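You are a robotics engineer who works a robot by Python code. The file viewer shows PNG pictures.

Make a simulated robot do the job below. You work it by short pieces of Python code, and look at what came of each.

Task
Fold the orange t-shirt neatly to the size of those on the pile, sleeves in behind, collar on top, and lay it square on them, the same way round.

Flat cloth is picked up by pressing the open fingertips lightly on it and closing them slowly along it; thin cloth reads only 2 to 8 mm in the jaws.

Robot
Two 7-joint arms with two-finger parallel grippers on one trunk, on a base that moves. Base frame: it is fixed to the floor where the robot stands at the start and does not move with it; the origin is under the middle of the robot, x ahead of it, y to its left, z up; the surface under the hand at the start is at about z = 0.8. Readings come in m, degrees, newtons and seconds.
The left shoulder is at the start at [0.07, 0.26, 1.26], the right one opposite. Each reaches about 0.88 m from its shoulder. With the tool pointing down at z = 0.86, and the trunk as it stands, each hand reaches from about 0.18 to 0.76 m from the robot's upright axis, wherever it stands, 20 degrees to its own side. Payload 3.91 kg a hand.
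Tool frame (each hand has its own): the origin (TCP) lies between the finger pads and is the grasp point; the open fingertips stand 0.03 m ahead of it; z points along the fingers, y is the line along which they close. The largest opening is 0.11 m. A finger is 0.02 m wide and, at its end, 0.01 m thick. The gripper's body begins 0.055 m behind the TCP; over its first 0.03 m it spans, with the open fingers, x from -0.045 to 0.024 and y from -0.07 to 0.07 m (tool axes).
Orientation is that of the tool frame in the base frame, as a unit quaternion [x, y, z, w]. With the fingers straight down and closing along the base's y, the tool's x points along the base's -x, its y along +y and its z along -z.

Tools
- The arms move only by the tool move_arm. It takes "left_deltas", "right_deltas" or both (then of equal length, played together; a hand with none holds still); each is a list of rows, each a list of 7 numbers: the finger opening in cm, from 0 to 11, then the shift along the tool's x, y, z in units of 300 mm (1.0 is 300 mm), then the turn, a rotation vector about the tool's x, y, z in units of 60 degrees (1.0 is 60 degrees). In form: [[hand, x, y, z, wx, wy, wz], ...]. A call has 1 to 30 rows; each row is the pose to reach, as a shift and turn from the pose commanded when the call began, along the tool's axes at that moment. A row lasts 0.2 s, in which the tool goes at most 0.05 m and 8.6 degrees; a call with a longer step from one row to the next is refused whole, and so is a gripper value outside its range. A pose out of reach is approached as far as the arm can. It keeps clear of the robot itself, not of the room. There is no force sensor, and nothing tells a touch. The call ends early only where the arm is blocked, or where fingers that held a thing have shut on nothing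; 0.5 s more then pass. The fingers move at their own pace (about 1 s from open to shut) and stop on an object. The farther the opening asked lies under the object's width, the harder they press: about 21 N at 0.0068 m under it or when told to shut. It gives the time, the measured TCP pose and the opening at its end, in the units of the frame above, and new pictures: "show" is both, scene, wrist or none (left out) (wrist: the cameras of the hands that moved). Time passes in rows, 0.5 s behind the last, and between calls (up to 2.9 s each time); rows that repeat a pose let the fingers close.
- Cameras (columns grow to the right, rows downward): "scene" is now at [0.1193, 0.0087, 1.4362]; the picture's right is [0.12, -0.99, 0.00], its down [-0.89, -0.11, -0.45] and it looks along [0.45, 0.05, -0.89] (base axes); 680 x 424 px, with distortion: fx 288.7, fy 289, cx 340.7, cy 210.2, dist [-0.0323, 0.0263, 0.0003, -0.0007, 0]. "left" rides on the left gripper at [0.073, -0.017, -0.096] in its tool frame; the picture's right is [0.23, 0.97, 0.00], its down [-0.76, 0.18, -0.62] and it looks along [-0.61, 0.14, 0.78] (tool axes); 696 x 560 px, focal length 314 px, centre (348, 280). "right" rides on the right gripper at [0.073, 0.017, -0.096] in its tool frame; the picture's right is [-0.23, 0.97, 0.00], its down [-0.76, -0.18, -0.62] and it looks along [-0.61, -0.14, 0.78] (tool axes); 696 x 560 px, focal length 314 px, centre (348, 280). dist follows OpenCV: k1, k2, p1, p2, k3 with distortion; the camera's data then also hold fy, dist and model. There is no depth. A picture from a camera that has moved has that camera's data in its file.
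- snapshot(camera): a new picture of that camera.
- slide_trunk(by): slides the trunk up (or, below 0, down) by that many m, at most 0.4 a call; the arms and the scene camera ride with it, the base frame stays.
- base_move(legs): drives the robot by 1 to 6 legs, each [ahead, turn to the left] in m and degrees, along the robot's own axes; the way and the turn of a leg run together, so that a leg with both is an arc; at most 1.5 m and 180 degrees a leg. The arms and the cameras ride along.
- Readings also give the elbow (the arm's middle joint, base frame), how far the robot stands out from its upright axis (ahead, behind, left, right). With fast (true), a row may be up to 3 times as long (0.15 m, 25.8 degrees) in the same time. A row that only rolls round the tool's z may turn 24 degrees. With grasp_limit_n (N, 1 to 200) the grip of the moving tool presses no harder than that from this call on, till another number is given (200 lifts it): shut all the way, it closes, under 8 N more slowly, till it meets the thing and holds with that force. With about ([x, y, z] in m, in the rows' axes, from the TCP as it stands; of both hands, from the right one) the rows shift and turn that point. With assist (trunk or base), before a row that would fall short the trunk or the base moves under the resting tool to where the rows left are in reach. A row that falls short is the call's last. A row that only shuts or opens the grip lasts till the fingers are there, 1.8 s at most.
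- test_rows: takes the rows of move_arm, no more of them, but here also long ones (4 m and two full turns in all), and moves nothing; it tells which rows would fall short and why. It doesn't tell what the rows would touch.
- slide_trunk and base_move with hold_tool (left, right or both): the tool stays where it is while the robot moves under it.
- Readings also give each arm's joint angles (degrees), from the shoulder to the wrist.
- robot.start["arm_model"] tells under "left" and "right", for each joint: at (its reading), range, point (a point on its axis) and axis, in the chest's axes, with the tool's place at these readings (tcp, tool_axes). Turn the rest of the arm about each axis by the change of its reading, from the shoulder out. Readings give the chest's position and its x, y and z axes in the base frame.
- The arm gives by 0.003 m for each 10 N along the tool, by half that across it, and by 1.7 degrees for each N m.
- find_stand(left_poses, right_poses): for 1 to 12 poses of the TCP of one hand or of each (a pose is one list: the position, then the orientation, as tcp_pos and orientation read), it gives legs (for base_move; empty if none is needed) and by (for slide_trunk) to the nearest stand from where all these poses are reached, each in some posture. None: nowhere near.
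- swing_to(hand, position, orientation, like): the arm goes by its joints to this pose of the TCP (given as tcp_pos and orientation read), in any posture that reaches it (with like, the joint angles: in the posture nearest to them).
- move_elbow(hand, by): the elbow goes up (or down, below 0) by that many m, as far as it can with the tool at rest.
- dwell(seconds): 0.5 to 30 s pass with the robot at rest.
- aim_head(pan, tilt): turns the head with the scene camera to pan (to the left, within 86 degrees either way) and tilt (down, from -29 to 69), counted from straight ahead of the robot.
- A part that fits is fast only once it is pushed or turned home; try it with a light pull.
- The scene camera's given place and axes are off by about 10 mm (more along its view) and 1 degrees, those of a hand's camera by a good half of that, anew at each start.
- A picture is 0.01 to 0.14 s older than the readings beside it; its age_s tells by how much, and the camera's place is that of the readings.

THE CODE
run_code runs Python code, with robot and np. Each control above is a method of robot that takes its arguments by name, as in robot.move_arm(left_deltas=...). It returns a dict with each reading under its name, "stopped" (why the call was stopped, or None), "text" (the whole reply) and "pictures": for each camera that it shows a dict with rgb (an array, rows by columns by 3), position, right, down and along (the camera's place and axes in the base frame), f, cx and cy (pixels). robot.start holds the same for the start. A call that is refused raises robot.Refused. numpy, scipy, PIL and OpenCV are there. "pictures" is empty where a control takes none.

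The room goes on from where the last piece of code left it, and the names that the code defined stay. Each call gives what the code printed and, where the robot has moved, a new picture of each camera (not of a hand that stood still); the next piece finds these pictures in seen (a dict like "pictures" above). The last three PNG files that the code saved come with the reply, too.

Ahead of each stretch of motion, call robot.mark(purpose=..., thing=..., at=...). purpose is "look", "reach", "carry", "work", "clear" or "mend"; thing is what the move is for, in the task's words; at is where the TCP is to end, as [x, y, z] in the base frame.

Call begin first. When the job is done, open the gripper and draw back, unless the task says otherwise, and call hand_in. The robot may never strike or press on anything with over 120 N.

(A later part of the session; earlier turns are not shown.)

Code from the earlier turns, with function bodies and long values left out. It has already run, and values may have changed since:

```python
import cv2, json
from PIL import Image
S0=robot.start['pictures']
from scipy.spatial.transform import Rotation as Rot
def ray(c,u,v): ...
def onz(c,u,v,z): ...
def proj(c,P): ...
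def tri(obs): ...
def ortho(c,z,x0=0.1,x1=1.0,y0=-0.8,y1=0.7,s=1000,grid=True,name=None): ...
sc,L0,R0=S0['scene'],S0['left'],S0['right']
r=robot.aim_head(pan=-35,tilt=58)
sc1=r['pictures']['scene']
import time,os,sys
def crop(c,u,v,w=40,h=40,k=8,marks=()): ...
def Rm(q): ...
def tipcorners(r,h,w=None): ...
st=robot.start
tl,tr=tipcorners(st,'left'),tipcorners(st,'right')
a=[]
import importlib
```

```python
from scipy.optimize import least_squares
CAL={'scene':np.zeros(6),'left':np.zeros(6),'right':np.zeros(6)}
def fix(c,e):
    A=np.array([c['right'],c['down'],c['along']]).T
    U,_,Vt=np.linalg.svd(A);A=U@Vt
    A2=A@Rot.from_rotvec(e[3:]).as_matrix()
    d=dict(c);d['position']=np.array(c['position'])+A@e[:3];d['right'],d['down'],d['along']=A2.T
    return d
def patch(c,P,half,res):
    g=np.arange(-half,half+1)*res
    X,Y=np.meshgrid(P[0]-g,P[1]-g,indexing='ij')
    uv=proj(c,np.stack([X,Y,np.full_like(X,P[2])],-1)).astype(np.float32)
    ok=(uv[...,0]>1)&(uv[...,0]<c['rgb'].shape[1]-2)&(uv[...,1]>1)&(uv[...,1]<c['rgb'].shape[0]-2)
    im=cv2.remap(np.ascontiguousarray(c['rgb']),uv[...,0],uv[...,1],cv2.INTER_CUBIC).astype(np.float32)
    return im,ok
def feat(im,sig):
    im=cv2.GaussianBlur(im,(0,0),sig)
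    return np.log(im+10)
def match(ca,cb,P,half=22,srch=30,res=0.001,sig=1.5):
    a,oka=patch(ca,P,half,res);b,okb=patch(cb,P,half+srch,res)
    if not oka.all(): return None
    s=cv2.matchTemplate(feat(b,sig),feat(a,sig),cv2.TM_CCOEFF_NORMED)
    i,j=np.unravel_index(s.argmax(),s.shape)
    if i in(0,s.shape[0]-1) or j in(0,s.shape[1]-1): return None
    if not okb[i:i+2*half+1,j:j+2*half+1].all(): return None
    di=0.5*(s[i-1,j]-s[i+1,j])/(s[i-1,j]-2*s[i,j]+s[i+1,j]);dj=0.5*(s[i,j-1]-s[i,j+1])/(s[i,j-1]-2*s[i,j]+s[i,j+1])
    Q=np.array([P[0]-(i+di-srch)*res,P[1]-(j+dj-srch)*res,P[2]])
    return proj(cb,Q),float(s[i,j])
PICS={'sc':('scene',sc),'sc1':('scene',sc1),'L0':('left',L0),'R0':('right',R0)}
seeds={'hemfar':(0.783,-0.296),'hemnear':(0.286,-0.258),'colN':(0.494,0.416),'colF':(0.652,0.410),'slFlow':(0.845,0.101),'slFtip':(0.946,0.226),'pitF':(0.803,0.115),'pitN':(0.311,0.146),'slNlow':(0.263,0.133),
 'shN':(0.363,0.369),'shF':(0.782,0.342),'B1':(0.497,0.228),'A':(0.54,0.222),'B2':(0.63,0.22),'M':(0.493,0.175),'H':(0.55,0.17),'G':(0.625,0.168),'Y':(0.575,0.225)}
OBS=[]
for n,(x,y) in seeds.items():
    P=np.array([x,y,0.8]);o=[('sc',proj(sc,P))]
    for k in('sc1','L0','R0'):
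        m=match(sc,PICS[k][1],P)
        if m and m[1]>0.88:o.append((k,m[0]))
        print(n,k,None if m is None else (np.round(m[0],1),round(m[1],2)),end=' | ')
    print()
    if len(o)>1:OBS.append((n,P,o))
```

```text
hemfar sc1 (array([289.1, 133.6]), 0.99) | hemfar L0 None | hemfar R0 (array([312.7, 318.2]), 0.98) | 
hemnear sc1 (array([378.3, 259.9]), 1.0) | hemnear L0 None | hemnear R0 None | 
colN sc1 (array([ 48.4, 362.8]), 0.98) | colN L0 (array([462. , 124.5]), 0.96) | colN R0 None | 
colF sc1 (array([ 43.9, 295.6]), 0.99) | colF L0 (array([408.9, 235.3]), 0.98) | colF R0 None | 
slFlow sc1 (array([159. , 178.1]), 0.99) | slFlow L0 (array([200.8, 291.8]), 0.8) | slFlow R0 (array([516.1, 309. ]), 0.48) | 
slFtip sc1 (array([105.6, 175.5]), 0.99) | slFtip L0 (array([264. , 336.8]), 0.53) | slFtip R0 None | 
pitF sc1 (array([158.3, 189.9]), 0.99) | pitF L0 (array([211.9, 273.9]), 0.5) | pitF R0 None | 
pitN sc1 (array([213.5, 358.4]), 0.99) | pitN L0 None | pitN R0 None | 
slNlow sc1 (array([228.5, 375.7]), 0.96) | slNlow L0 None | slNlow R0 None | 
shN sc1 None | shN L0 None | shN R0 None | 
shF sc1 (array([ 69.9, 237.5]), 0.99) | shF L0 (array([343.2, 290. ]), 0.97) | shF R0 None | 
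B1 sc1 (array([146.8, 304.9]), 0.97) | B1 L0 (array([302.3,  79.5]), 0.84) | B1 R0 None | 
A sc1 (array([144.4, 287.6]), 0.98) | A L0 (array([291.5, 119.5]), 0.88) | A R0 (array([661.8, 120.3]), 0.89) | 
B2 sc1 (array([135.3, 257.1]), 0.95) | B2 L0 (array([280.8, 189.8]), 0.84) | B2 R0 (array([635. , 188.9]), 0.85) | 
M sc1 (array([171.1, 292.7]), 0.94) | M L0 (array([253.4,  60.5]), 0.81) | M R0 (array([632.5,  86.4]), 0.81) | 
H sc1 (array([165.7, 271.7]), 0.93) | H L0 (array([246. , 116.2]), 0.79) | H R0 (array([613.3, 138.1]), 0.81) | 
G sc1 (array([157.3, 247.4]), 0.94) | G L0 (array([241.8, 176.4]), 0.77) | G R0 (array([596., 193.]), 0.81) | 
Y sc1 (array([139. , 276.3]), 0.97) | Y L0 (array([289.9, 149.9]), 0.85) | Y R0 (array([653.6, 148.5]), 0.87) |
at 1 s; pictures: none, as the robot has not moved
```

```python
OBS=[]
for n,(x,y) in seeds.items():
    P=np.array([x,y,0.8]);o=[('sc',proj(sc,P))]
    for k in('sc1','L0','R0'):
        m=match(sc,PICS[k][1],P,sig=2.0)
        if m and m[1]>0.8 and not(n in('slFlow','slFtip','pitF') and k!='sc1'):o.append((k,m[0]))
    if len(o)>1:OBS.append((n,P,o))
# known points: inner pad corners  index: sy(-,+) sx(-,+) t(0,1)
KN=[('L0',tl[0],(225.6,222.5)),('L0',tl[2],(225.3,182.5)),('L0',tl[4],(455.2,271.5)),('L0',tl[6],(474,238.7)),
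    ('R0',tr[0],(233.3,283.8)),('R0',tr[2],(214.3,251.5)),('R0',tr[4],(471.3,239.5)),('R0',tr[6],(472,198.5)),
    ('sc',tl[2],(238.5,94.3)),('sc',tl[6],(178.3,89.7)),('sc',tl[4],(182,82.2)),('sc',tr[2],(512.2,140)),('sc',tr[0],(510.3,130)),('sc',tr[6],(437,133.2)),
    ('sc1',tr[2],(318,137.7)),('sc1',tr[0],(311.6,131.2)),('sc1',tr[6],(257,168.3))]
def BA(OBS,KN,z0=0.8):
    names=['scene','left','right']
    def res(x):
        e={n:x[6*i:6*i+6] for i,n in enumerate(names)};z=x[18];out=[]
        C={k:fix(c,e[n]) for k,(n,c) in PICS.items()}
        for i,(n,P,o) in enumerate(OBS):
            Q=np.array([x[19+2*i],x[20+2*i],z])
            for k,uv in o: out+=list((proj(C[k],Q)-uv)/0.5)
        for k,P,uv in KN: out+=list((proj(C[k],P)-np.array(uv))/1.0)
        for n in names:
            s=1 if n=='scene' else 0.6
            out+=list(e[n][:3]/(0.008*s))+list(e[n][3:]/(np.radians(0.8)*s))
        return np.array(out)
    x0=np.r_[np.zeros(18),z0,np.concatenate([P[:2] for n,P,o in OBS])]
    s=least_squares(res,x0,loss='soft_l1',x_scale=0.01)
    cov=np.linalg.inv(s.jac.T@s.jac)
    print('rms',np.sqrt(np.mean(res(s.x)**2)),'z',s.x[18],'+-',cov[18,18]**.5)
    for i,n in enumerate(names):
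        CAL[n]=s.x[6*i:6*i+6];print(n,CAL[n][:3]*1000,np.degrees(CAL[n][3:]))
    return s
s=BA(OBS,KN);ZT=s.x[18]
for i,(n,P,o) in enumerate(OBS):print(n,s.x[19+2*i:21+2*i],len(o))
def C(c,n='scene'): return fix(c,CAL[n])
ortho(C(sc),ZT,x0=0.15,x1=1.0,y0=-0.4,y1=0.5,s=1500,name='o1.png')
ortho(C(sc1),ZT+0.04,x0=0.15,x1=0.7,y0=-0.85,y1=-0.25,s=2000,name='o2.png')
ortho(C(R0,'right'),ZT+0.04,x0=0.15,x1=0.7,y0=-0.85,y1=-0.25,s=2000,name='o3.png');
```

```text
rms 0.4740533578474429 z 0.7989066063609785 +- 0.0018339902901157968
scene [ -1.7243  -4.0714 -15.7346] [-0.913  -0.4538  0.487 ]
left [-0.7289  2.5232  3.7605] [ 0.0988  0.0984 -0.5012]
right [ 1.497  -4.2333  8.5922] [ 0.0073  0.4338 -0.05  ]
hemfar [ 0.7703 -0.2934] 3
hemnear [ 0.2731 -0.2563] 2
colN [0.4902 0.4305] 3
colF [0.6488 0.4226] 3
slFlow [0.8368 0.1054] 2
slFtip [0.9386 0.2311] 2
pitF [0.7955 0.1197] 2
pitN [0.3011 0.1554] 2
slNlow [0.2537 0.1427] 2
shF [0.7775 0.3511] 3
B1 [0.4904 0.2376] 3
A [0.5337 0.2311] 4
B2 [0.6241 0.2281] 4
M [0.4856 0.1836] 4
H [0.543 0.178] 4
G [0.6185 0.1755] 3
Y [0.5689 0.2337] 4
at 1 s; pictures: o1.png, o2.png, o3.png
```

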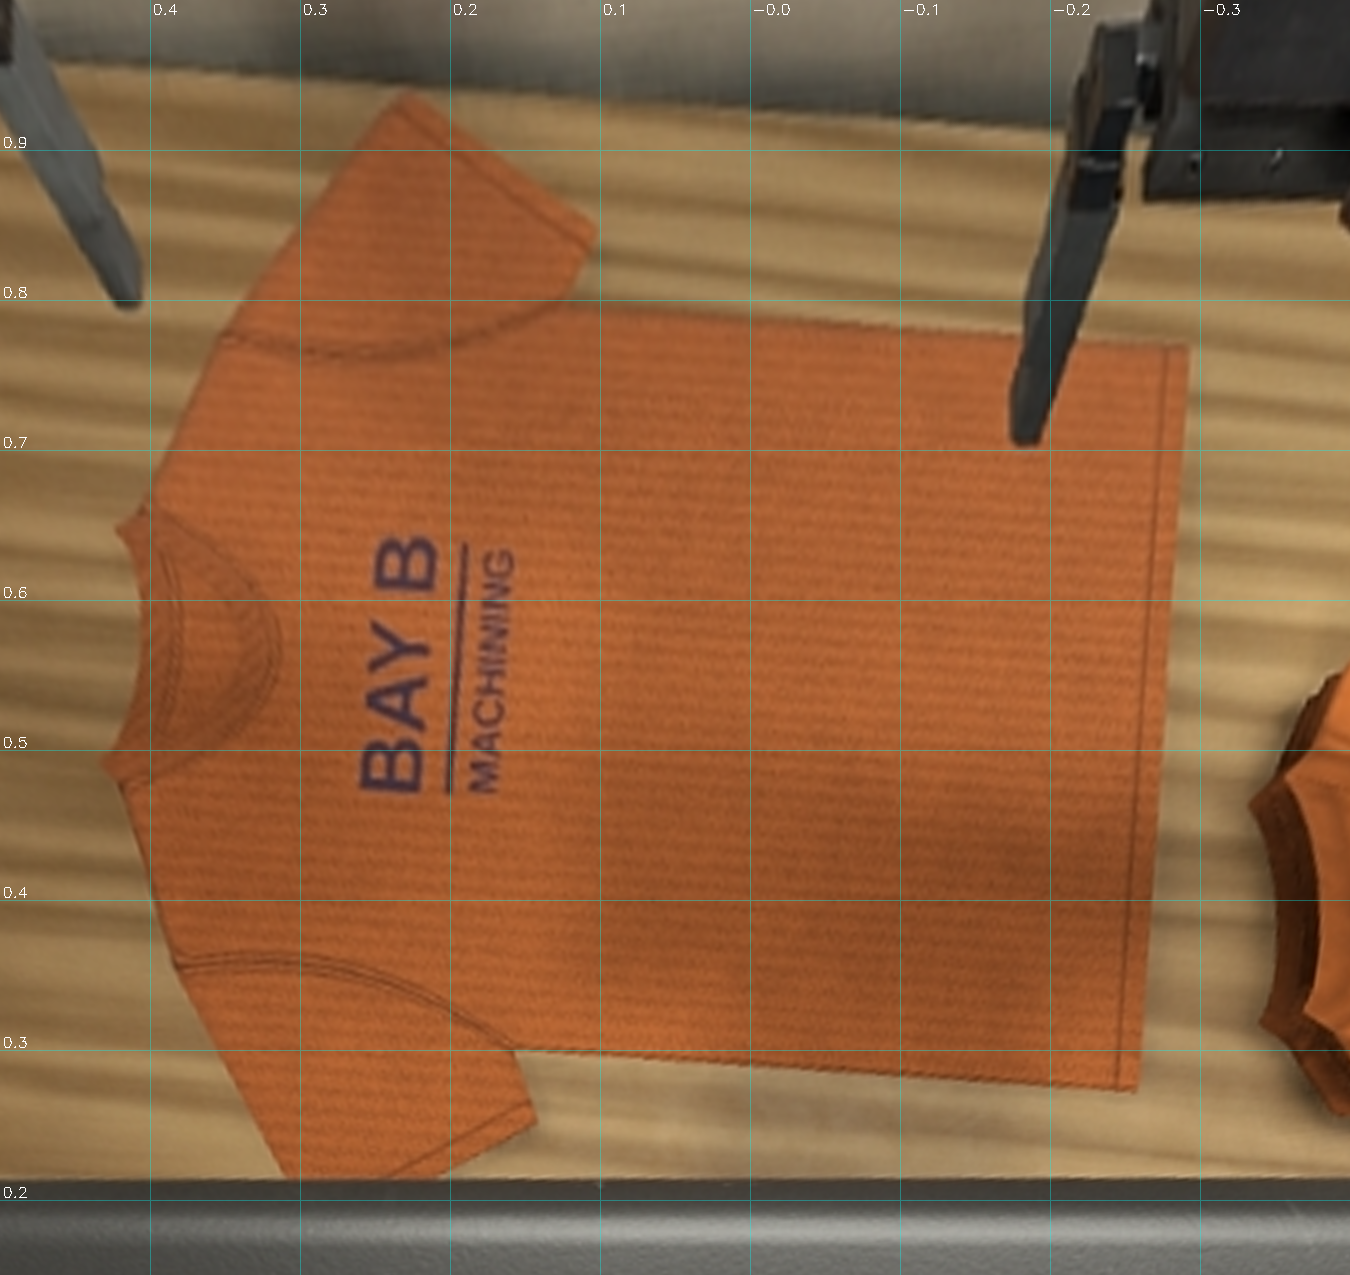

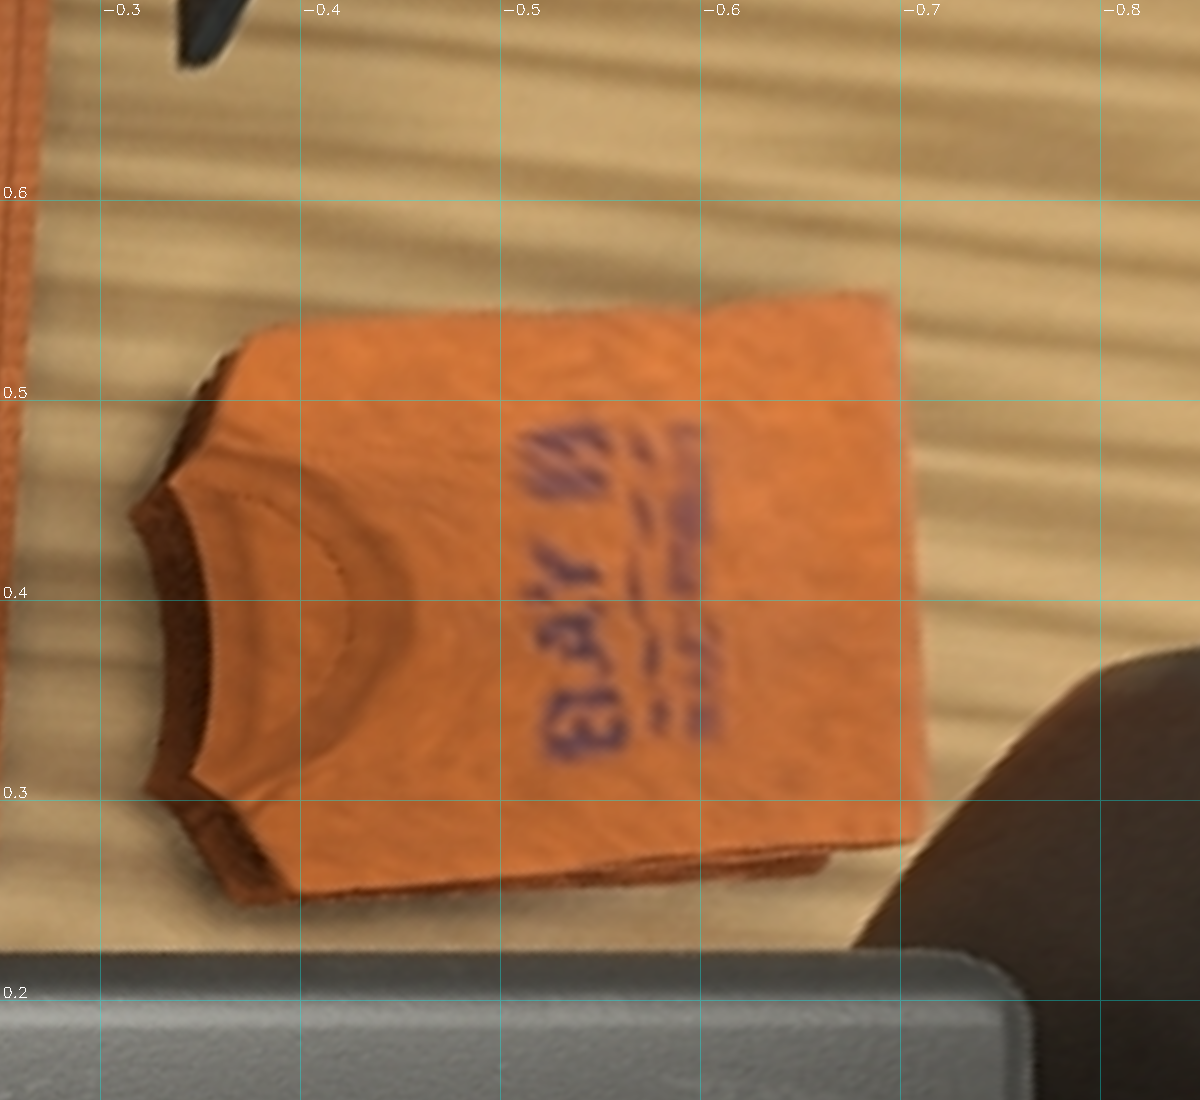

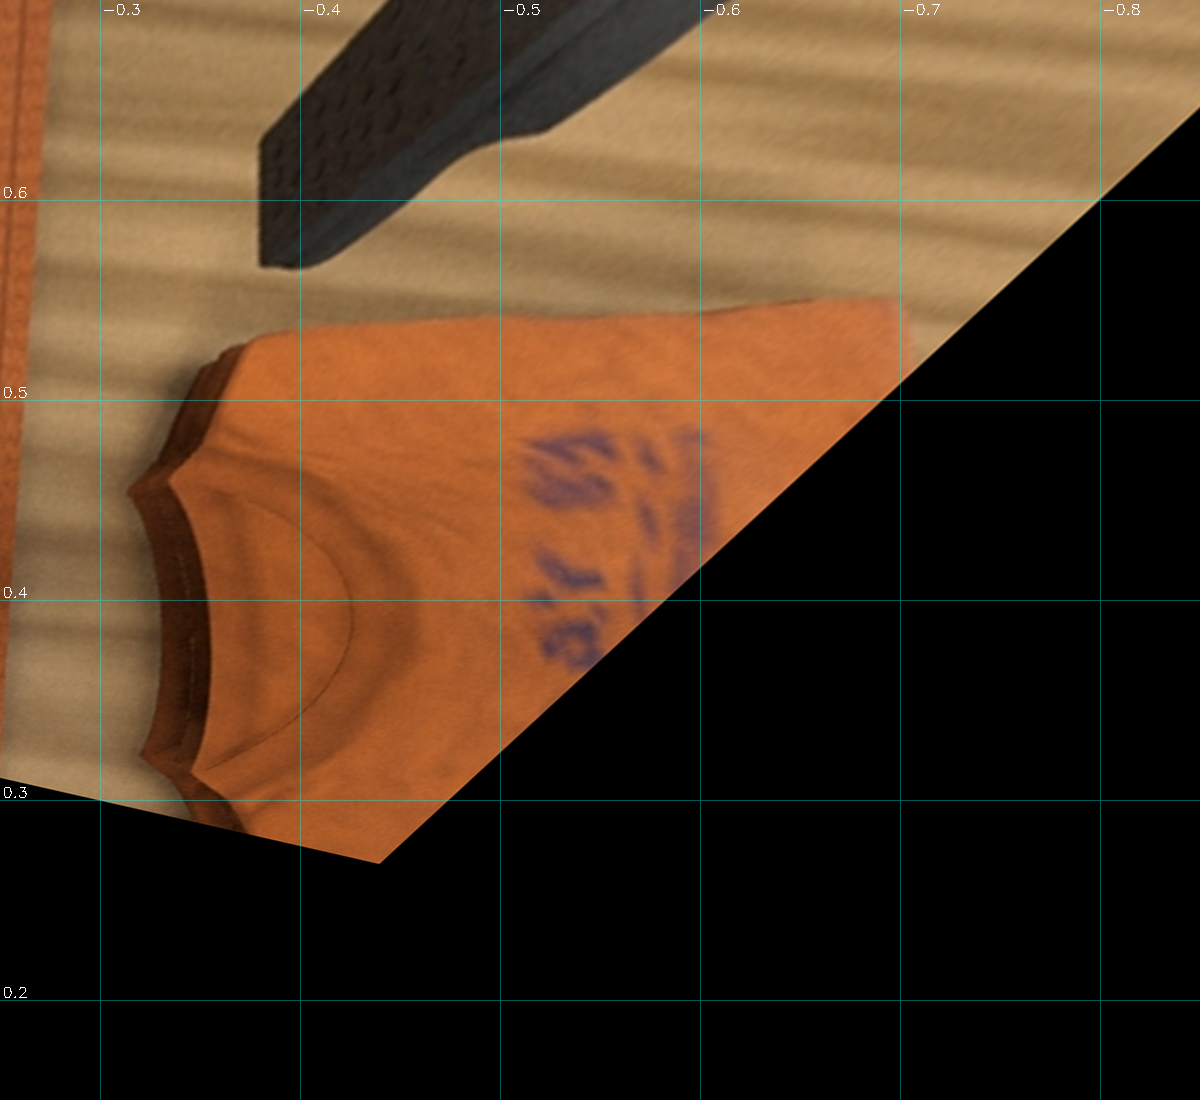

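```python
AM=robot.start['arm_model']
def fk(h,q,full=False):
    m=AM[h];R=np.eye(3);t=np.zeros(3);pts=[];axs=[]
    for i in range(7):
        p=np.array(m['point'][i]);a=np.array(m['axis'][i]);a=a/np.linalg.norm(a)
        pts.append(R@p+t);axs.append(R@a)
        Ri=Rot.from_rotvec(a*np.radians(q[i]-m['at'][i])).as_matrix()
        t=R@(p-Ri@p)+t;R=R@Ri
    P=R@np.array(m['tcp'])+t;A=R@np.array(m['tool_axes']).T
    return (P,A,np.array(pts),np.array(axs)) if full else (P,A)
def ik(h,P,A,q0,it=60):
    rg=np.array(AM[h]['range']);q=np.array(q0,float)
    for _ in range(it):
        p,a,pts,axs=fk(h,q,True)
        e=np.r_[P-p,0.3*Rot.from_matrix(A@a.T).as_rotvec()]
        if np.linalg.norm(e)<2e-4:break
        J=np.vstack([np.cross(axs,p-pts).T,0.3*axs.T])
        W=np.ones(7)
        for _2 in range(3):
            Jw=J*W;dq=W*(Jw.T@np.linalg.solve(Jw@Jw.T+1e-4*np.eye(6),e))
            dq=np.degrees(dq);dq*=min(1,15/max(1e-9,abs(dq).max()))
            bad=((q+dq<rg[:,0]+1)&(dq<0))|((q+dq>rg[:,1]-1)&(dq>0))
            if not bad.any():break
            W[bad]=0
        q=np.clip(q+dq,rg[:,0],rg[:,1])
    return q,np.linalg.norm(e)
def ori(yaw=0,tx=0,ty=0,tyaw=None):
    """fingers down, closing along base y turned by yaw; then lean: tx>0 fingers point to +x, ty>0 fingers point to +y (axes turned by tyaw)"""
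    R=Rot.from_euler('z',yaw,degrees=True)*Rot.from_quat([0,1,0,0])
    Z=Rot.from_euler('z',0 if tyaw is None else tyaw,degrees=True)
    return (Z*Rot.from_rotvec(np.radians([ty,-tx,0]))*Z.inv()*R).as_matrix()
def quat(A): return [float(x) for x in Rot.from_matrix(A).as_quat()]
O=np.array([0.5217,-0.2749]);th=np.radians(-3.88);eu=np.array([np.cos(th),np.sin(th)]);ev=np.array([-np.sin(th),np.cos(th)])
def SH(u,v,z): return np.r_[O+u*eu+v*ev,z]
def pose(P,A): return [float(x) for x in P]+quat(A)
A0=ori(-3.9)
print(SH(0.228,0.34,0.829),SH(-0.228,0.34,0.829))
for tx in(0,15,30):
    Af=ori(-3.9,tx,0,-3.9)
    r=robot.find_stand(left_poses=[pose(SH(0.228,0.34,0.829),Af)],right_poses=[pose(SH(-0.228,0.34,0.829),A0)])
    print(tx,r['text'])
Af=ori(-3.9,20,0,-3.9)
r=robot.find_stand(left_poses=[pose(SH(0.228,0.34,0.829),A0),pose(SH(0.2,0.42,1.2),Af),pose(SH(0.2,0.08,0.84),Af)],right_poses=[pose(SH(-0.228,0.34,0.829),A0),pose(SH(-0.256,0.42,1.2),A0),pose(SH(-0.256,0.08,0.84),A0)])
print(r['text'])
```

```text
[0.7722 0.0489 0.829 ] [0.3172 0.0797 0.829 ]
0 legs: [[0.0, 45.0], [0.2121, 0.0], [0.0, -75.0]]
by: 0.0
15 legs: [[0.0, 45.0], [0.2121, 0.0], [0.0, -75.0]]
by: 0.0
30 legs: [[0.0, 45.0], [0.1061, 0.0], [0.0, -60.0]]
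by: -0.1
legs: None
by: None
at 1 s; pictures: scene
```

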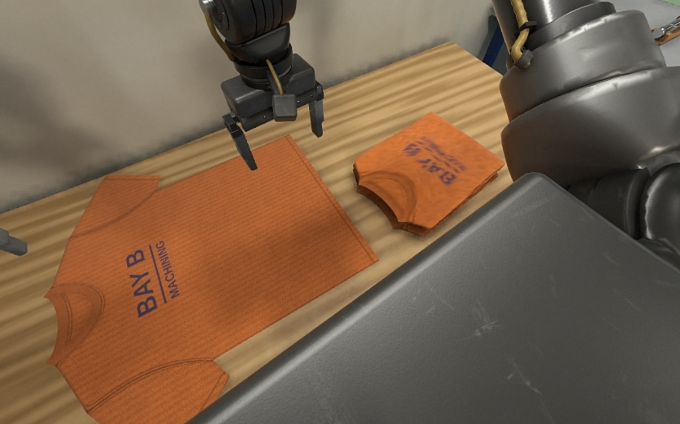

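```python
CUR=robot.start
def rows_to(h,poses,ref=None):
    """poses: list of (opening_cm,P,A) in base frame -> rows relative to ref (P,A)"""
    P0,A0_=ref if ref is not None else CMD[h]
    out=[]
    for w,P,A in poses:
        d=A0_.T@(np.array(P)-P0)/0.3;rv=Rot.from_matrix(A0_.T@A).as_rotvec()/np.radians(60)
        out.append([float(w)]+[float(x) for x in d]+[float(x) for x in rv])
    return out
CMD={h:(np.array(CUR[h+'_tcp_pos']),Rm(CUR[h+'_orientation'])) for h in('left','right')}
for u,tx in((0.228,0),(0.228,20),(0.228,35),(0.2,0),(0.14,0)):
    r=robot.test_rows(left_deltas=rows_to('left',[(5,SH(u,0.34,0.829),ori(-3.9,tx,0,-3.9))]))
    print(u,tx,r['text'])
r=robot.test_rows(right_deltas=rows_to('right',[(5,SH(-0.228,0.34,0.829),A0),(5,SH(-0.228,0.40,1.2),A0),(5,SH(-0.228,0.05,0.84),A0)]))
print(r['text'])
rng=np.random.default_rng(0)
def local(P,A,stand):
    x,y,hd,z=stand;Z=Rot.from_euler('z',hd,degrees=True).as_matrix()
    return Z.T@(np.array(P)-np.array([x,y,z])),Z.T@A
def reach(h,P,A,stand,n=8):
    p,a=local(P,A,stand);rg=np.array(AM[h]['range']);best=None
    for i in range(n):
        q0=AM[h]['at'] if i==0 else rng.uniform(rg[:,0],rg[:,1])
        q,e=ik(h,p,a,q0)
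        if best is None or e<best[1]-1e-4:best=(q,e)
        if e<5e-4:break
    return best
for hd in(0,-15,-25,-35,-45):
    for z in(1.26,1.16):
        q,e=reach('left',SH(0.228,0.34,0.829),A0,(0,0,hd,z),3);q2,e2=reach('right',SH(-0.228,0.34,0.829),A0,(0,0,hd,z),3)
        print(hd,z,np.round(q),round(e,4),np.round(q2),round(e2,4))
```

```text
0.228 0 left hand would fall short: row 1 (row 1: joint 3 at its end (1 is at the shoulder); short by 0.137 m and 1.0 degrees; no clear posture reaches the last pose from here; it does with the base 0.1 m ahead and 0.0 to the left and the trunk moved by -0.3; with assist the robot looks for a place from which the rows are in reach)
0.228 20 left hand would fall short: row 1 (row 1: joint 3 at its end (1 is at the shoulder); short by 0.056 m and 2.0 degrees; the last pose is in reach with the trunk moved by -0.1 m; with assist the robot looks for a place from which the rows are in reach)
0.228 35 left hand would fall short: row 1 (row 1: the arm is stretched; short by 0.007 m and 1.0 degrees; another posture of the arm reaches the last pose; with assist the robot looks for a place from which the rows are in reach)
0.2 0 left hand would fall short: row 1 (row 1: joint 3 at its end (1 is at the shoulder); short by 0.108 m and 1.0 degrees; no clear posture reaches the last pose from here; it does with the base 0.1 m ahead and 0.0 to the left and the trunk moved by -0.15; with assist the robot looks for a place from which the rows are in reach)
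0.14 0 left hand would fall short: row 1 (row 1: joint 3 at its end (1 is at the shoulder); short by 0.038 m and 0.0 degrees; another posture of the arm reaches the last pose; with assist the robot looks for a place from which the rows are in reach)
every row is in reach
0 1.26 [  84.  -12. -145.   29.  -34.   44.  162.] 0.1146 [  77.  -17. -113.   96.  -72.  -14. -152.] 0.0
0 1.16 [  90.  -19.  137.   25.   49.   45. -121.] 0.1038 [  91.  -17. -105.  107.  -75.   -4. -143.] 0.0
-15 1.26 [  78.   -1. -143.   16.  -48.   46.  145.] 0.0482 [  71.  -18. -107.   95.  -73.  -20. -168.] 0.0545
-15 1.16 [  92.   -6.  139.   34.   55.   41. -121.] 0.0314 [  84.  -16.  -99.  103.  -75.   -7. -162.] 0.0627
-25 1.26 [  78.   10. -144.   19.  -50.   45.  143.] 0.0001 [  69.  -17. -105.  103.  -75.  -25. -167.] 0.1101
-25 1.16 [  93.   18. -134.   39.  -62.   34.  140.] 0.0002 [  80.  -17.  -97.  103.  -75.  -11. -172.] 0.0972
-35 1.26 [  85.   35. -130.   50.  -52.   23.  146.] 0.0 [  10.  -17.  -81.   94.   18. -106.   34.] 0.0733
-35 1.16 [  98.   39. -130.   61.  -61.   22.  146.] 0.0 [ 66. -21. -90.  92. -83. -20. 163.] 0.1221
-45 1.26 [  88.   53. -132.   65.  -49.   16.  149.] 0.0001 [  3. -22. -60.  78. -83. -96. 103.] 0.1241
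-45 1.16 [ 103.   57. -132.   73.  -62.   15.  149.] 0.0 [  73.  -18.  -93.  115.  -80.  -19. -172.] 0.1861
at 1 s; pictures: scene
```

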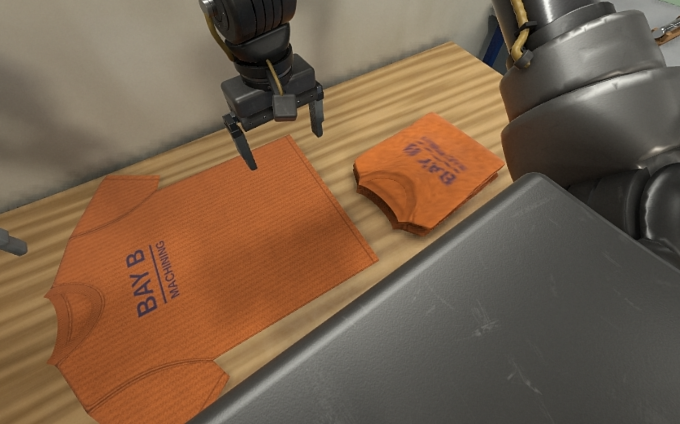

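```python
for x in(0.70,0.75,0.8,0.85,0.9,1.0):
    r=robot.find_stand(left_poses=[pose([x,0.26,0.85],ori(0))],right_poses=[pose([x,-0.26,0.85],ori(0))]);print(x,r['text'].replace('\n',' '))
robot.mark(purpose='look',thing='the table edge and the room for the base',at=[0.43,-0.15,1.14])
r=robot.aim_head(pan=-80,tilt=45);sc2=r['pictures']['scene']
Image.fromarray(sc2['rgb']).resize((1360,848),Image.LANCZOS).save('s2.png')
```

```text
0.7 legs: [[0.15, 0.0]] by: 0.0
0.75 legs: [[0.15, 0.0]] by: -0.1
0.8 legs: [[0.15, 0.0]] by: -0.2
0.85 legs: None by: None
0.9 legs: None by: None
1.0 legs: None by: None
at 3 s; pictures: scene, s2.png
```

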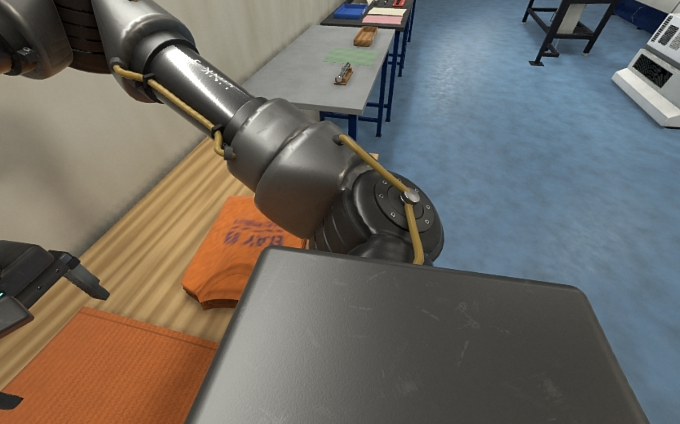

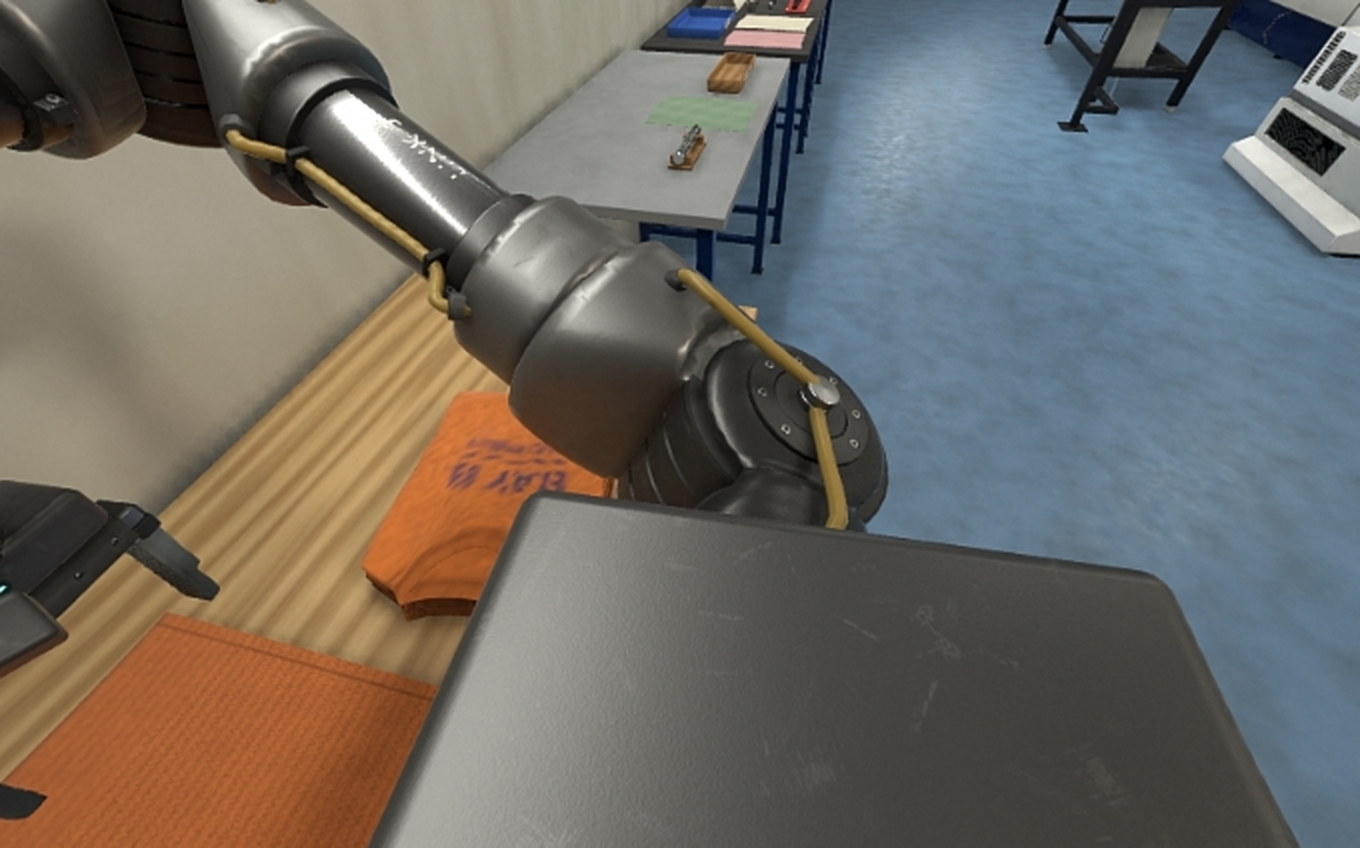

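```python
print('near left',onz(C(sc),46,260,ZT),'far left',onz(C(sc),181,54,ZT),'far right',onz(C(sc1),452,41.5,ZT),'near right',onz(C(sc2),378,153.5,ZT))
def stand_of(r):
    if r['legs'] is None: return None
    x,y,h=0,0,0
    for a,t in r['legs']:
        t=np.radians(t)
        if abs(t)<1e-6: x+=a*np.cos(h);y+=a*np.sin(h)
        else: x+=a/t*(np.sin(h+t)-np.sin(h));y-=a/t*(np.cos(h+t)-np.cos(h))
        h+=t
    return round(x,3),round(y,3),round(np.degrees(h)),r['by']
def W(st,p):
    x,y,hd=st;c,s_=np.cos(np.radians(hd)),np.sin(np.radians(hd));return [x+c*p[0]-s_*p[1],y+s_*p[0]+c*p[1],p[2]]
for st_ in [(0.1,-0.3,45),(0.15,-0.3,45),(0.1,-0.3,0),(0.15,-0.6,0),(0.1,-0.3,60),(0.05,-0.2,-90),(0.1,-0.2,90),(-0.4,-0.4,0)]:
    A=ori(st_[2])
    r=robot.find_stand(left_poses=[pose(W(st_,[0.62,0.26,0.86]),A),pose(W(st_,[0.3,0.05,0.86]),A)],right_poses=[pose(W(st_,[0.62,-0.26,0.86]),A),pose(W(st_,[0.3,-0.25,0.86]),A)])
    print(st_,stand_of(r))
r=robot.find_stand(left_poses=[pose(SH(-0.228,0.34,0.829),A0)],right_poses=[pose(SH(0.228,0.34,0.829),A0)]);print('mirror',stand_of(r))
for z in(0.7,0.6,0.5):
    r=robot.find_stand(left_poses=[pose([0.7,0.26,z],ori(0))],right_poses=[pose([0.7,-0.26,z],ori(0))]);print(z,stand_of(r))
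```

```text
near left [0.2208 0.7272 0.7989] far left [0.9632 0.6763 0.7989] far right [ 0.8415 -1.1109  0.7989] near right [ 0.0958 -1.063   0.7989]
(0.1, -0.3, 45) (np.float64(0.15), np.float64(0.0), 15, 0.1)
(0.15, -0.3, 45) (np.float64(0.15), np.float64(0.0), 15, 0.1)
(0.1, -0.3, 0) (np.float64(0.15), np.float64(-0.15), -15, -0.1)
(0.15, -0.6, 0) (np.float64(0.15), np.float64(-0.525), -15, -0.1)
(0.1, -0.3, 60) (np.float64(0.15), np.float64(0.075), 15, 0.1)
(0.05, -0.2, -90) (np.float64(0.0), np.float64(-0.45), -60, 0.1)
(0.1, -0.2, 90) (np.float64(-0.0), np.float64(0.075), 60, 0.1)
(-0.4, -0.4, 0) (np.float64(-0.15), np.float64(-0.3), 0, 0.1)
mirror (np.float64(0.15), np.float64(0.15), 15, 0.1)
0.7 (np.float64(0.15), np.float64(0.0), 0, -0.1)
0.6 (np.float64(0.15), np.float64(0.0), 0, -0.2)
0.5 (np.float64(0.075), np.float64(0.15), 0, -0.6)
at 3 s; pictures: scene
```

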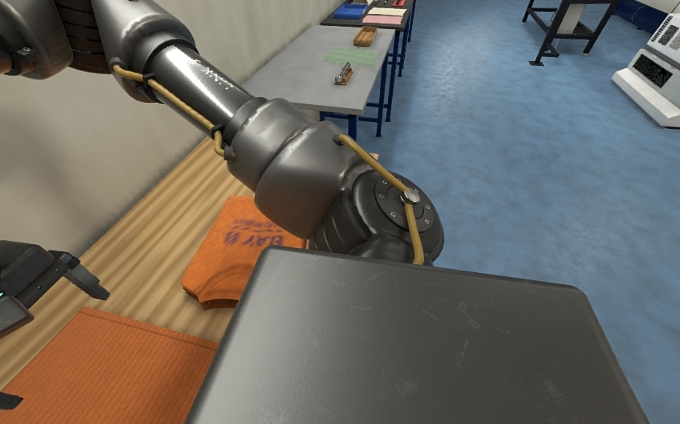

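```python
def Rz(a): return Rot.from_euler('z',a,degrees=True).as_matrix()
def emu(P,A,stand):
    # the pose as it would be if the robot stood at 'stand' (x,y,heading,trunk shift), told for the robot as it stands now
    x,y,hd,dz=stand;bx,by,bh=CUR['robot x, y, heading']
    Z=Rz(bh)@Rz(-hd)
    return Z@(np.array(P)-np.array([x,y,dz]))+np.array([bx,by,0]),Z@A
def test(L,R_,stand=None):
    kw={}
    for h,T in(('left',L),('right',R_)):
        if T is None: continue
        if stand is not None: T=[(w,)+emu(P,A,stand) for w,P,A in T]
        kw[h+'_deltas']=rows_to(h,T)
    return robot.test_rows(**kw)['text']
def tip2tcp(T,A): return np.array(T)-0.03*A[:,2]
def step1(phi,Ce,half=0.228,lean_end=40,out_top=15,out_pick=0,travel=0.38,H=0.37):
    yaw0=-3.9;yaw=yaw0+phi
    U=Rz(yaw)@np.array([1,0,0.]);V=Rz(yaw)@np.array([0,1,0.]);Ce=np.r_[Ce,ZT];Ct=Ce+travel*V+[0,0,H]
    C0=SH(0,0.34,ZT)
    out={}
    for h,sg in(('left',-1),('right',1)):
        K=[]
        o0=out_pick if sg>0 else 0;o1=out_top if sg>0 else 0
        A=ori(yaw0,o0,0,yaw0);U0=Rz(yaw0)@np.array([1,0,0.])
        K.append((5,tip2tcp(C0+sg*half*U0+[0,0,0.08],A),A));K.append((5,tip2tcp(C0+sg*half*U0,A),A))
        for t in(0.33,0.66,1):
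            y=yaw0+phi*t;A=ori(y,o0+(o1-o0)*t,0,y);c=C0+(Ct-C0)*t
            K.append((0,tip2tcp(c+sg*half*(Rz(y)@np.array([1,0,0.])),A),A))
        for t in(0.33,0.66,1):
            A=ori(yaw,o1*(1-t),lean_end*t,yaw);c=Ct+(Ce+[0,0,0.015]-Ct)*t
            K.append((0,tip2tcp(c+sg*half*U,A),A))
        K.append((3,K[-1][1]-0.08*A[:,2],A))
        out[h]=K
    return out
for stand,phi,Ce in [((0.1,-0.2,35,-0.0),-20,(0.52,-0.12)),((0.1,-0.25,45,0.0),-20,(0.52,-0.12)),((0.1,-0.15,30,0.0),-25,(0.52,-0.10)),((0.12,-0.1,25,0.0),-30,(0.52,-0.08)),((0.1,-0.2,40,0.0),-35,(0.47,-0.08)),((0.1,-0.2,40,-0.08),-35,(0.47,-0.08))]:
    K=step1(phi,Ce);print(stand,phi,Ce,'\n   ',test(K['left'],K['right'],stand))
```

```text
(0.1, -0.2, 35, -0.0) -20 (0.52, -0.12) 
    left hand would fall short: row 7, 8, 9 (row 7: joint 5, 7 at its end (1 is at the shoulder); short by 0.011 m and 1.0 degrees; no clear posture reaches the last pose from here; it does with the base -0.1 m ahead and 0.0 to the left and the trunk moved by 0.15; with assist the robot looks for a place from which the rows are in reach)
right hand would fall short: row 2, 3, 4, 5, 6, 8, 9 (row 2: joint 3, 7 at its end (1 is at the shoulder); short by 0.07 m and 0.0 degrees; another posture of the arm reaches the last pose; with assist the robot looks for a place from which the rows are in reach)
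(0.1, -0.25, 45, 0.0) -20 (0.52, -0.12) 
    left hand would fall short: row 8, 9 (row 8: joint 2, 5 at its end (1 is at the shoulder); short by 0.126 m and 10.0 degrees; no clear posture reaches the last pose from here; it does with the base -0.2 m ahead and 0.0 to the left and the trunk moved by 0.15; with assist the robot looks for a place from which the rows are in reach)
right hand would fall short: row 3, 4, 5, 6, 8, 9 (row 3: joint 3, 7 at its end (1 is at the shoulder); short by 0.066 m and 4.0 degrees; another posture of the arm reaches the last pose; with assist the robot looks for a place from which the rows are in reach)
(0.1, -0.15, 30, 0.0) -25 (0.52, -0.1) 
    left hand would fall short: row 1, 2, 7, 8, 9 (row 1: joint 5, 7 at its end (1 is at the shoulder); short by 0.175 m and 17.0 degrees; no clear posture reaches the last pose from here; it does with the base -0.1 m ahead and 0.0 to the left and the trunk moved by 0.15; with assist the robot looks for a place from which the rows are in reach)
right hand would fall short: row 2, 3, 4, 5, 6, 8, 9 (row 2: joint 3, 7 at its end (1 is at the shoulder); short by 0.06 m and 0.0 degrees; another posture of the arm reaches the last pose; with assist the robot looks for a place from which the rows are in reach)
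(0.12, -0.1, 25, 0.0) -30 (0.52, -0.08) 
    left hand would fall short: row 1, 2, 3, 7, 8, 9 (row 1: joint 5, 7 at its end (1 is at the shoulder); short by 0.263 m and 19.0 degrees; no clear posture reaches the last pose from here; it does with the base -0.2 m ahead and 0.0 to the left and the trunk moved by 0.15; with assist the robot looks for a place from which the rows are in reach)
right hand would fall short: row 2, 4, 5, 6, 8, 9 (row 2: joint 3, 7 at its end (1 is at the shoulder); short by 0.009 m and 0.0 degrees; another posture of the arm reaches the last pose; with assist the robot looks for a place from which the rows are in reach)
(0.1, -0.2, 40, 0.0) -35 (0.47, -0.08) 
    left hand would fall short: row 5, 8, 9 (row 5: joint 3 at its end (1 is at the shoulder); short by 0.026 m and 2.0 degrees; the last pose is in reach with the trunk moved by 0.15 m; with assist the robot looks for a place from which the rows are in reach)
right hand would fall short: row 4, 5, 6, 8, 9 (row 4: joint 3, 7 at its end (1 is at the shoulder); short by 0.084 m and 8.0 degrees; another posture of the arm reaches the last pose; with assist the robot looks for a place from which the rows are in reach)
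(0.1, -0.2, 40, -0.08) -35 (0.47, -0.08) 
    left hand would fall short: row 5, 8, 9 (row 5: joint 3 at its end (1 is at the shoulder); short by 0.061 m and 4.0 degrees; the last pose is in reach with the trunk moved by -0.4 m; with assist the robot looks for a place from which the rows are in reach)
right hand would fall short: row 4, 5, 6, 8, 9 (row 4: joint 3, 7 at its end (1 is at the shoulder); short by 0.103 m and 10.0 degrees; the last pose is in reach with the trunk moved by 0.1 m; with assist the robot looks for a place from which the rows are in reach)
at 3 s; pictures: scene
```

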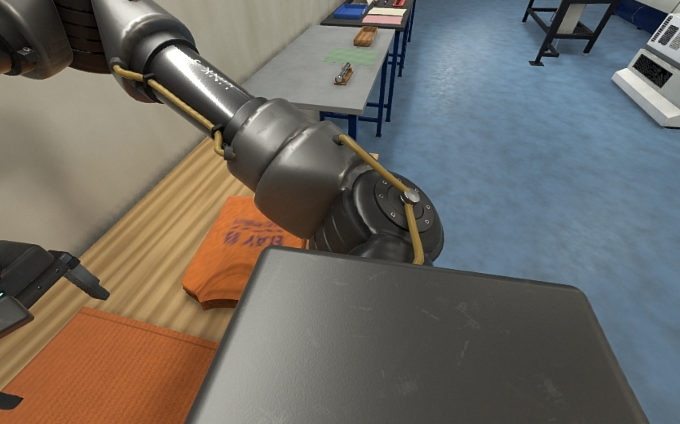

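```python
def rodr(a,t):
    K=np.array([[0,-a[2],a[1]],[a[2],0,-a[0]],[-a[1],a[0],0]])
    return np.eye(3)+np.sin(t)[:,None,None]*K+(1-np.cos(t))[:,None,None]*(K@K)
def fkv(h,Q):
    m=AM[h];N=len(Q);R=np.tile(np.eye(3),(N,1,1));t=np.zeros((N,3));pts=np.zeros((N,7,3));axs=np.zeros((N,7,3))
    for i in range(7):
        p=np.array(m['point'][i]);a=np.array(m['axis'][i]);a=a/np.linalg.norm(a)
        pts[:,i]=R@p+t;axs[:,i]=R@a
        R=R@rodr(a,np.radians(Q[:,i]-m['at'][i]));t=pts[:,i]-R@p
    return R@np.array(m['tcp'])+t,R@np.array(m['tool_axes']).T,pts,axs
def ikv(h,P,A,Q,it=40,margin=3,free7=False):
    rg=np.array(AM[h]['range'],float)+[margin,-margin]
    if free7: rg[6]=[-1e4,1e4]
    Q=np.clip(Q,rg[:,0],rg[:,1])
    for _ in range(it):
        p,a,pts,axs=fkv(h,Q)
        e=np.c_[P-p,0.3*Rot.from_matrix(A@a.transpose(0,2,1)).as_rotvec()]
        J=np.concatenate([np.cross(axs,p[:,None]-pts),0.3*axs],2).transpose(0,2,1)
        Wt=np.ones((len(Q),7))
        for _2 in range(2):
            Jw=J*Wt[:,None];dq=np.degrees((Jw.transpose(0,2,1)@np.linalg.solve(Jw@Jw.transpose(0,2,1)+2e-4*np.eye(6),e[...,None]))[...,0])
            Wt[((Q<=rg[:,0]+1e-6)&(dq<0))|((Q>=rg[:,1]-1e-6)&(dq>0))]=0
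        dq*=np.minimum(1,20/np.maximum(1e-9,abs(dq).max(1)))[:,None]
        Q=np.clip(Q+dq,rg[:,0],rg[:,1])
    p,a,pts,axs=fkv(h,Q)
    return Q,np.linalg.norm(np.c_[P-p,0.3*Rot.from_matrix(A@a.transpose(0,2,1)).as_rotvec()],axis=1)
def rmap(h,z,A):
    xs=np.arange(0.85,0.09,-0.05);ys=np.arange(0.35,-0.86,-0.05)
    P=np.array([[x,y,z] for x in xs for y in ys]);Q=np.tile(AM[h]['at'],(len(P),1)).astype(float)
    Q,e=ikv(h,P,np.tile(A,(len(P),1,1)),Q,free7=True)
    return xs,ys,Q.reshape(len(xs),len(ys),7),e.reshape(len(xs),len(ys))
for z,tx in((-0.43,0),(-0.43,35),(-0.05,0),(-0.05,35)):
    xs,ys,Q,e=rmap('right',z,ori(0,tx))
    print('z',z,'lean',tx,' (j7 at yaw 0, tens)');print('     '+''.join('%4d'%round(y*100) for y in ys))
    for i,x in enumerate(xs): print('%4.2f '%x+''.join('%4d'%round(Q[i,j,6]/10) if e[i,j]<1e-3 else '   .' for j in range(len(ys))))
t0=time.time();test(K['left'],K['right'],stand);print(time.time()-t0)
```

```text
z -0.43 lean 0  (j7 at yaw 0, tens)
       35  30  25  20  15  10   5   0  -5 -10 -15 -20 -25 -30 -35 -40 -45 -50 -55 -60 -65 -70 -75 -80 -85
0.85    .   .   .   .   .   .   .   .   .   .   .   .   .   .   .   .   .   .   .   .   .   .   .   .   .
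0.80    .   .   .   .   .   .   .   .   .   .   .   .   .   .   .   .   .   .   .   .   .   .   .   .   .
0.75    .   .   .   .   .   .   .   .   .   .   .   .   .   .   .   .   .   .   .   .   .   .   .   .   .
0.70    .   .   .   .   .   .   .   .   .   .   .   .   .   .   .   .   .   .   .   .   .   .   .   .   .
0.65    .   .   .   .   .   .   .   .   . -23 -23 -23 -23 -24 -24 -25 -25   .   .   .   .   .   .   .   .
0.60    .   .   .   .   .   .   . -21 -21 -21 -22 -22 -22 -23 -23 -24 -25 -26 -26   .   .   .   .   .   .
0.55    .   .   .   .   .   . -20 -20 -20 -20 -21 -21 -21 -22 -23 -23 -24 -25 -26 -27 -27   .   .   .   .
0.50    .   .   .   .   . -21 -19 -19 -19 -19 -20 -20 -21 -21 -22 -23 -24 -24 -25 -26 -27 -28   .   .   .
0.45    .   .   .   .   . -18 -18 -18 -18 -18 -19 -19 -20 -21 -22 -22 -23 -24 -25 -26 -27 -27 -28   .   .
0.40    .   .   .   .   . -17 -17 -17 -17 -18 -18 -19 -19 -20 -21 -22 -23 -24 -25 -26 -27 -27 -28 -27   .
0.35    .   .   .   .   . -16 -16 -16 -16 -16 -17 -18 -19 -20 -21 -22 -23 -24 -25 -26 -26 -27 -28 -28   .
0.30    .   .   .   .   . -16 -15 -15 -15 -15 -16 -16 -18 -19 -20 -22 -23 -24 -25 -26 -27 -27 -28 -28 -27
0.25    .   .   .   .   .   . -14 -14 -14 -14 -14 -15 -17 -18 -20 -22 -23 -24 -25 -26 -27 -28 -28 -28 -28
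0.20    .   .   .   .   .   .   . -13 -12 -12   .   .   .   .   . -22 -23 -25 -26 -27 -28 -28 -29 -29 -28
0.15    .   .   .   .   .   .   .   .   .   .   .   .   .   .   .   . -24 -25 -26 -28 -29 -29 -30 -30 -29
0.10    .   .   .   .   .   .   .   .   .   .   .   .   .   .   .   . -26 -26 -27 -28 -29 -30 -30 -31 -29
z -0.43 lean 35  (j7 at yaw 0, tens)
       35  30  25  20  15  10   5   0  -5 -10 -15 -20 -25 -30 -35 -40 -45 -50 -55 -60 -65 -70 -75 -80 -85
0.85    .   .   .   .   .   .   .   .   .   .   .   .   .   .   .   .   .   .   .   .   .   .   .   .   .
0.80    .   .   .   .   .   .   .   .   .   .   . -23 -24 -25 -24   .   .   .   .   .   .   .   .   .   .
0.75    .   .   .   .   .   .   .   . -22 -22 -23 -23 -23 -24 -24 -25 -25 -26   .   .   .   .   .   .   .
0.70    .   .   .   .   .   . -22 -21 -21 -22 -22 -23 -23 -24 -24 -25 -25 -25 -26 -26   .   .   .   .   .
0.65    .   .   .   .   . -22 -20 -20 -21 -21 -21 -22 -23 -23 -24 -24 -25 -25 -26 -26 -26   .   .   .   .
0.60    .   .   .   . -25 -20 -19 -19 -20 -20 -21 -21 -22 -23 -24 -24 -25 -25 -26 -26 -26 -26   .   .   .
0.55    .   .   .   . -22 -18 -18 -18 -18 -19 -20 -21 -22 -23 -24 -25 -25 -25 -26 -26 -26 -26 -26   .   .
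0.50    .   .   .   . -20 -17 -17 -17 -17 -17 -18 -20 -22 -23 -24 -25 -25 -26 -26 -26 -26 -26 -26 -25   .
0.45    .   .   . -26 -20   . -15 -15 -15 -15 -16 -18 -21 -23 -25 -25 -26 -26 -26 -26 -27 -27 -26 -25   .
0.40    .   .   . -25 -21   .   .   . -12 -12 -12 -13 -18 -24 -26 -26 -26 -26 -27 -27 -27 -27 -26 -25 -25
0.35    .   .   . -25 -22   .   .   .   .   .   .   . -22   . -28 -28 -27 -27 -27 -27 -27 -27 -27 -26 -24
0.30    .   .   . -25 -23   .   .   .   .   .   .   . -21 -17 -29 -30 -28 -28 -28 -30 -30 -31 -31 -33   .
0.25    .   .   .   .   .   .   .   .   .   .   .   .   .   . -31 -31 -30 -29 -30 -30 -31 -32 -32 -33   .
0.20    .   .   .   .   .   .   .   .   .   .   .   .   .   .   . -33 -31 -30 -30 -31 -31 -32 -33 -34   .
0.15    .   .   .   .   .   .   .   .   .   .   .   .   .   .   . -33 -32   . -31 -31 -32 -32 -33 -34   .
0.10    .   .   .   .   .   .   .   .   .   .   .   .   .   .   . -33 -32   . -31 -31 -31 -32 -33 -34   .
z -0.05 lean 0  (j7 at yaw 0, tens)
       35  30  25  20  15  10   5   0  -5 -10 -15 -20 -25 -30 -35 -40 -45 -50 -55 -60 -65 -70 -75 -80 -85
0.85    .   .   .   .   .   .   .   .   .   .   .   .   .   .   .   .   .   .   .   .   .   .   .   .   .
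0.80    .   .   .   .   .   .   .   .   .   .   .   .   .   .   .   .   .   .   .   .   .   .   .   .   .
0.75    .   .   .   .   .   .   .   .   .   .   .   .   .   .   .   .   .   .   .   .   .   .   .   .   .
0.70    .   .   .   .   .   .   .   .   .   .   .   .   .   .   .   .   .   .   .   .   .   .   .   .   .
0.65    .   .   .   .   .   .   .   .   . -23 -23 -23 -24 -24   .   .   .   .   .   .   .   .   .   .   .
0.60    .   .   .   .   .   .   . -22 -21 -21 -21 -22 -22 -23 -24 -24   .   .   .   .   .   .   .   .   .
0.55    .   .   .   .   .   . -20 -20 -20 -20 -20 -21 -21 -22 -23 -23 -24   .   .   .   .   .   .   .   .
0.50    .   .   .   .   . -19 -19 -19 -19 -19 -19 -20 -20 -21 -22 -23 -23   .   .   .   .   .   .   .   .
0.45    .   .   .   .   . -18 -18 -17 -18 -18 -18 -19 -19 -20 -21 -22 -23   .   .   .   .   .   .   .   .
0.40    .   .   .   .   . -17 -16 -16 -16 -17 -17 -17 -18 -19 -20 -21   .   .   .   .   .   .   .   .   .
0.35    .   .   .   . -15 -16 -15 -15 -15 -15 -16 -16 -17 -18 -19 -21   .   .   .   .   .   .   .   .   .
0.30    .   .   .   . -15 -14 -14 -14 -14 -14   .   .   .   .   .   .   .   .   .   .   .   .   .   .   .
0.25    .   .   .   . -13 -13 -13 -13 -12   .   .   .   .   .   .   .   .   .   .   .   .   .   .   .   .
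0.20    .   .   .   .   . -12 -12 -11   .   .   .   .   .   .   .   .   .   .   .   .   .   .   .   .   .
0.15    .   .   .   .   . -11 -11 -10   .   .   .   .   .   .   .   .   .   .   .   .   .   .   .   .   .
0.10    .   .   .   .   . -10 -10  -9   .   .   .   .   .   .   .   .   .   .   .   .   .   .   .   .   .
z -0.05 lean 35  (j7 at yaw 0, tens)
       35  30  25  20  15  10   5   0  -5 -10 -15 -20 -25 -30 -35 -40 -45 -50 -55 -60 -65 -70 -75 -80 -85
0.85    .   .   .   .   .   .   .   .   .   .   .   .   .   .   .   .   .   .   .   .   .   .   .   .   .
0.80    .   .   .   .   .   .   .   .   . -23 -23 -23 -23 -24 -24 -25 -25   .   .   .   .   .   .   .   .
0.75    .   .   .   .   .   .   . -22 -21 -21 -22 -22 -22 -23 -23 -24 -25 -26 -26   .   .   .   .   .   .
0.70    .   .   .   .   .   . -20 -20 -20 -20 -21 -21 -22 -22 -23 -23 -24 -25 -26 -27 -27   .   .   .   .
0.65    .   .   .   .   . -20 -19 -19 -19 -19 -20 -20 -21 -21 -22 -23 -24 -24 -25 -26 -27 -28   .   .   .
0.60    .   .   .   .   . -18 -18 -18 -18 -18 -19 -19 -20 -20 -21 -22 -23 -24 -25 -26 -27 -28 -28   .   .
0.55    .   .   .   .   . -17 -17 -17 -17 -17 -18 -18 -19 -20 -21 -21 -23 -24 -25 -26 -27 -27 -28   .   .
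0.50    .   .   .   .   . -16 -16 -16 -16 -16 -16 -17 -18 -19 -20 -21 -22 -23 -24 -25 -26 -27 -28 -30   .
0.45    .   .   .   .   . -15 -15 -15 -15 -15 -15 -16   .   . -19 -20 -22 -23   .   .   .   . -29 -30   .
0.40    .   .   .   .   . -14 -14 -14 -14   .   .   .   .   .   .   .   .   .   .   .   .   .   .   .   .
0.35    .   .   .   .   .   . -13 -13   .   .   .   .   .   .   .   .   .   .   .   .   .   .   .   .   .
0.30    .   .   .   .   .   . -12 -11   .   .   .   .   .   .   .   .   .   .   .   .   .   .   .   .   .
0.25    .   .   .   .   .   . -11   .   .   .   .   .   .   .   .   .   .   .   .   .   .   .   .   .   .
0.20    .   .   .   .   .   .   .   .   .   .   .   .   .   .   .   .   .   .   .   .   .   .   .   .   .
0.15    .   .   .   .   .   .   .   .   .   .   .   .   .   .   .   .   .   .   .   .   .   .   .   .   .
0.10    .   .   .   .   .   .   .   .   .   .   .   .   .   .   .   .   .   .   .   .   .   .   .   .   .
0.46328043937683105
at 3 s; pictures: scene
```

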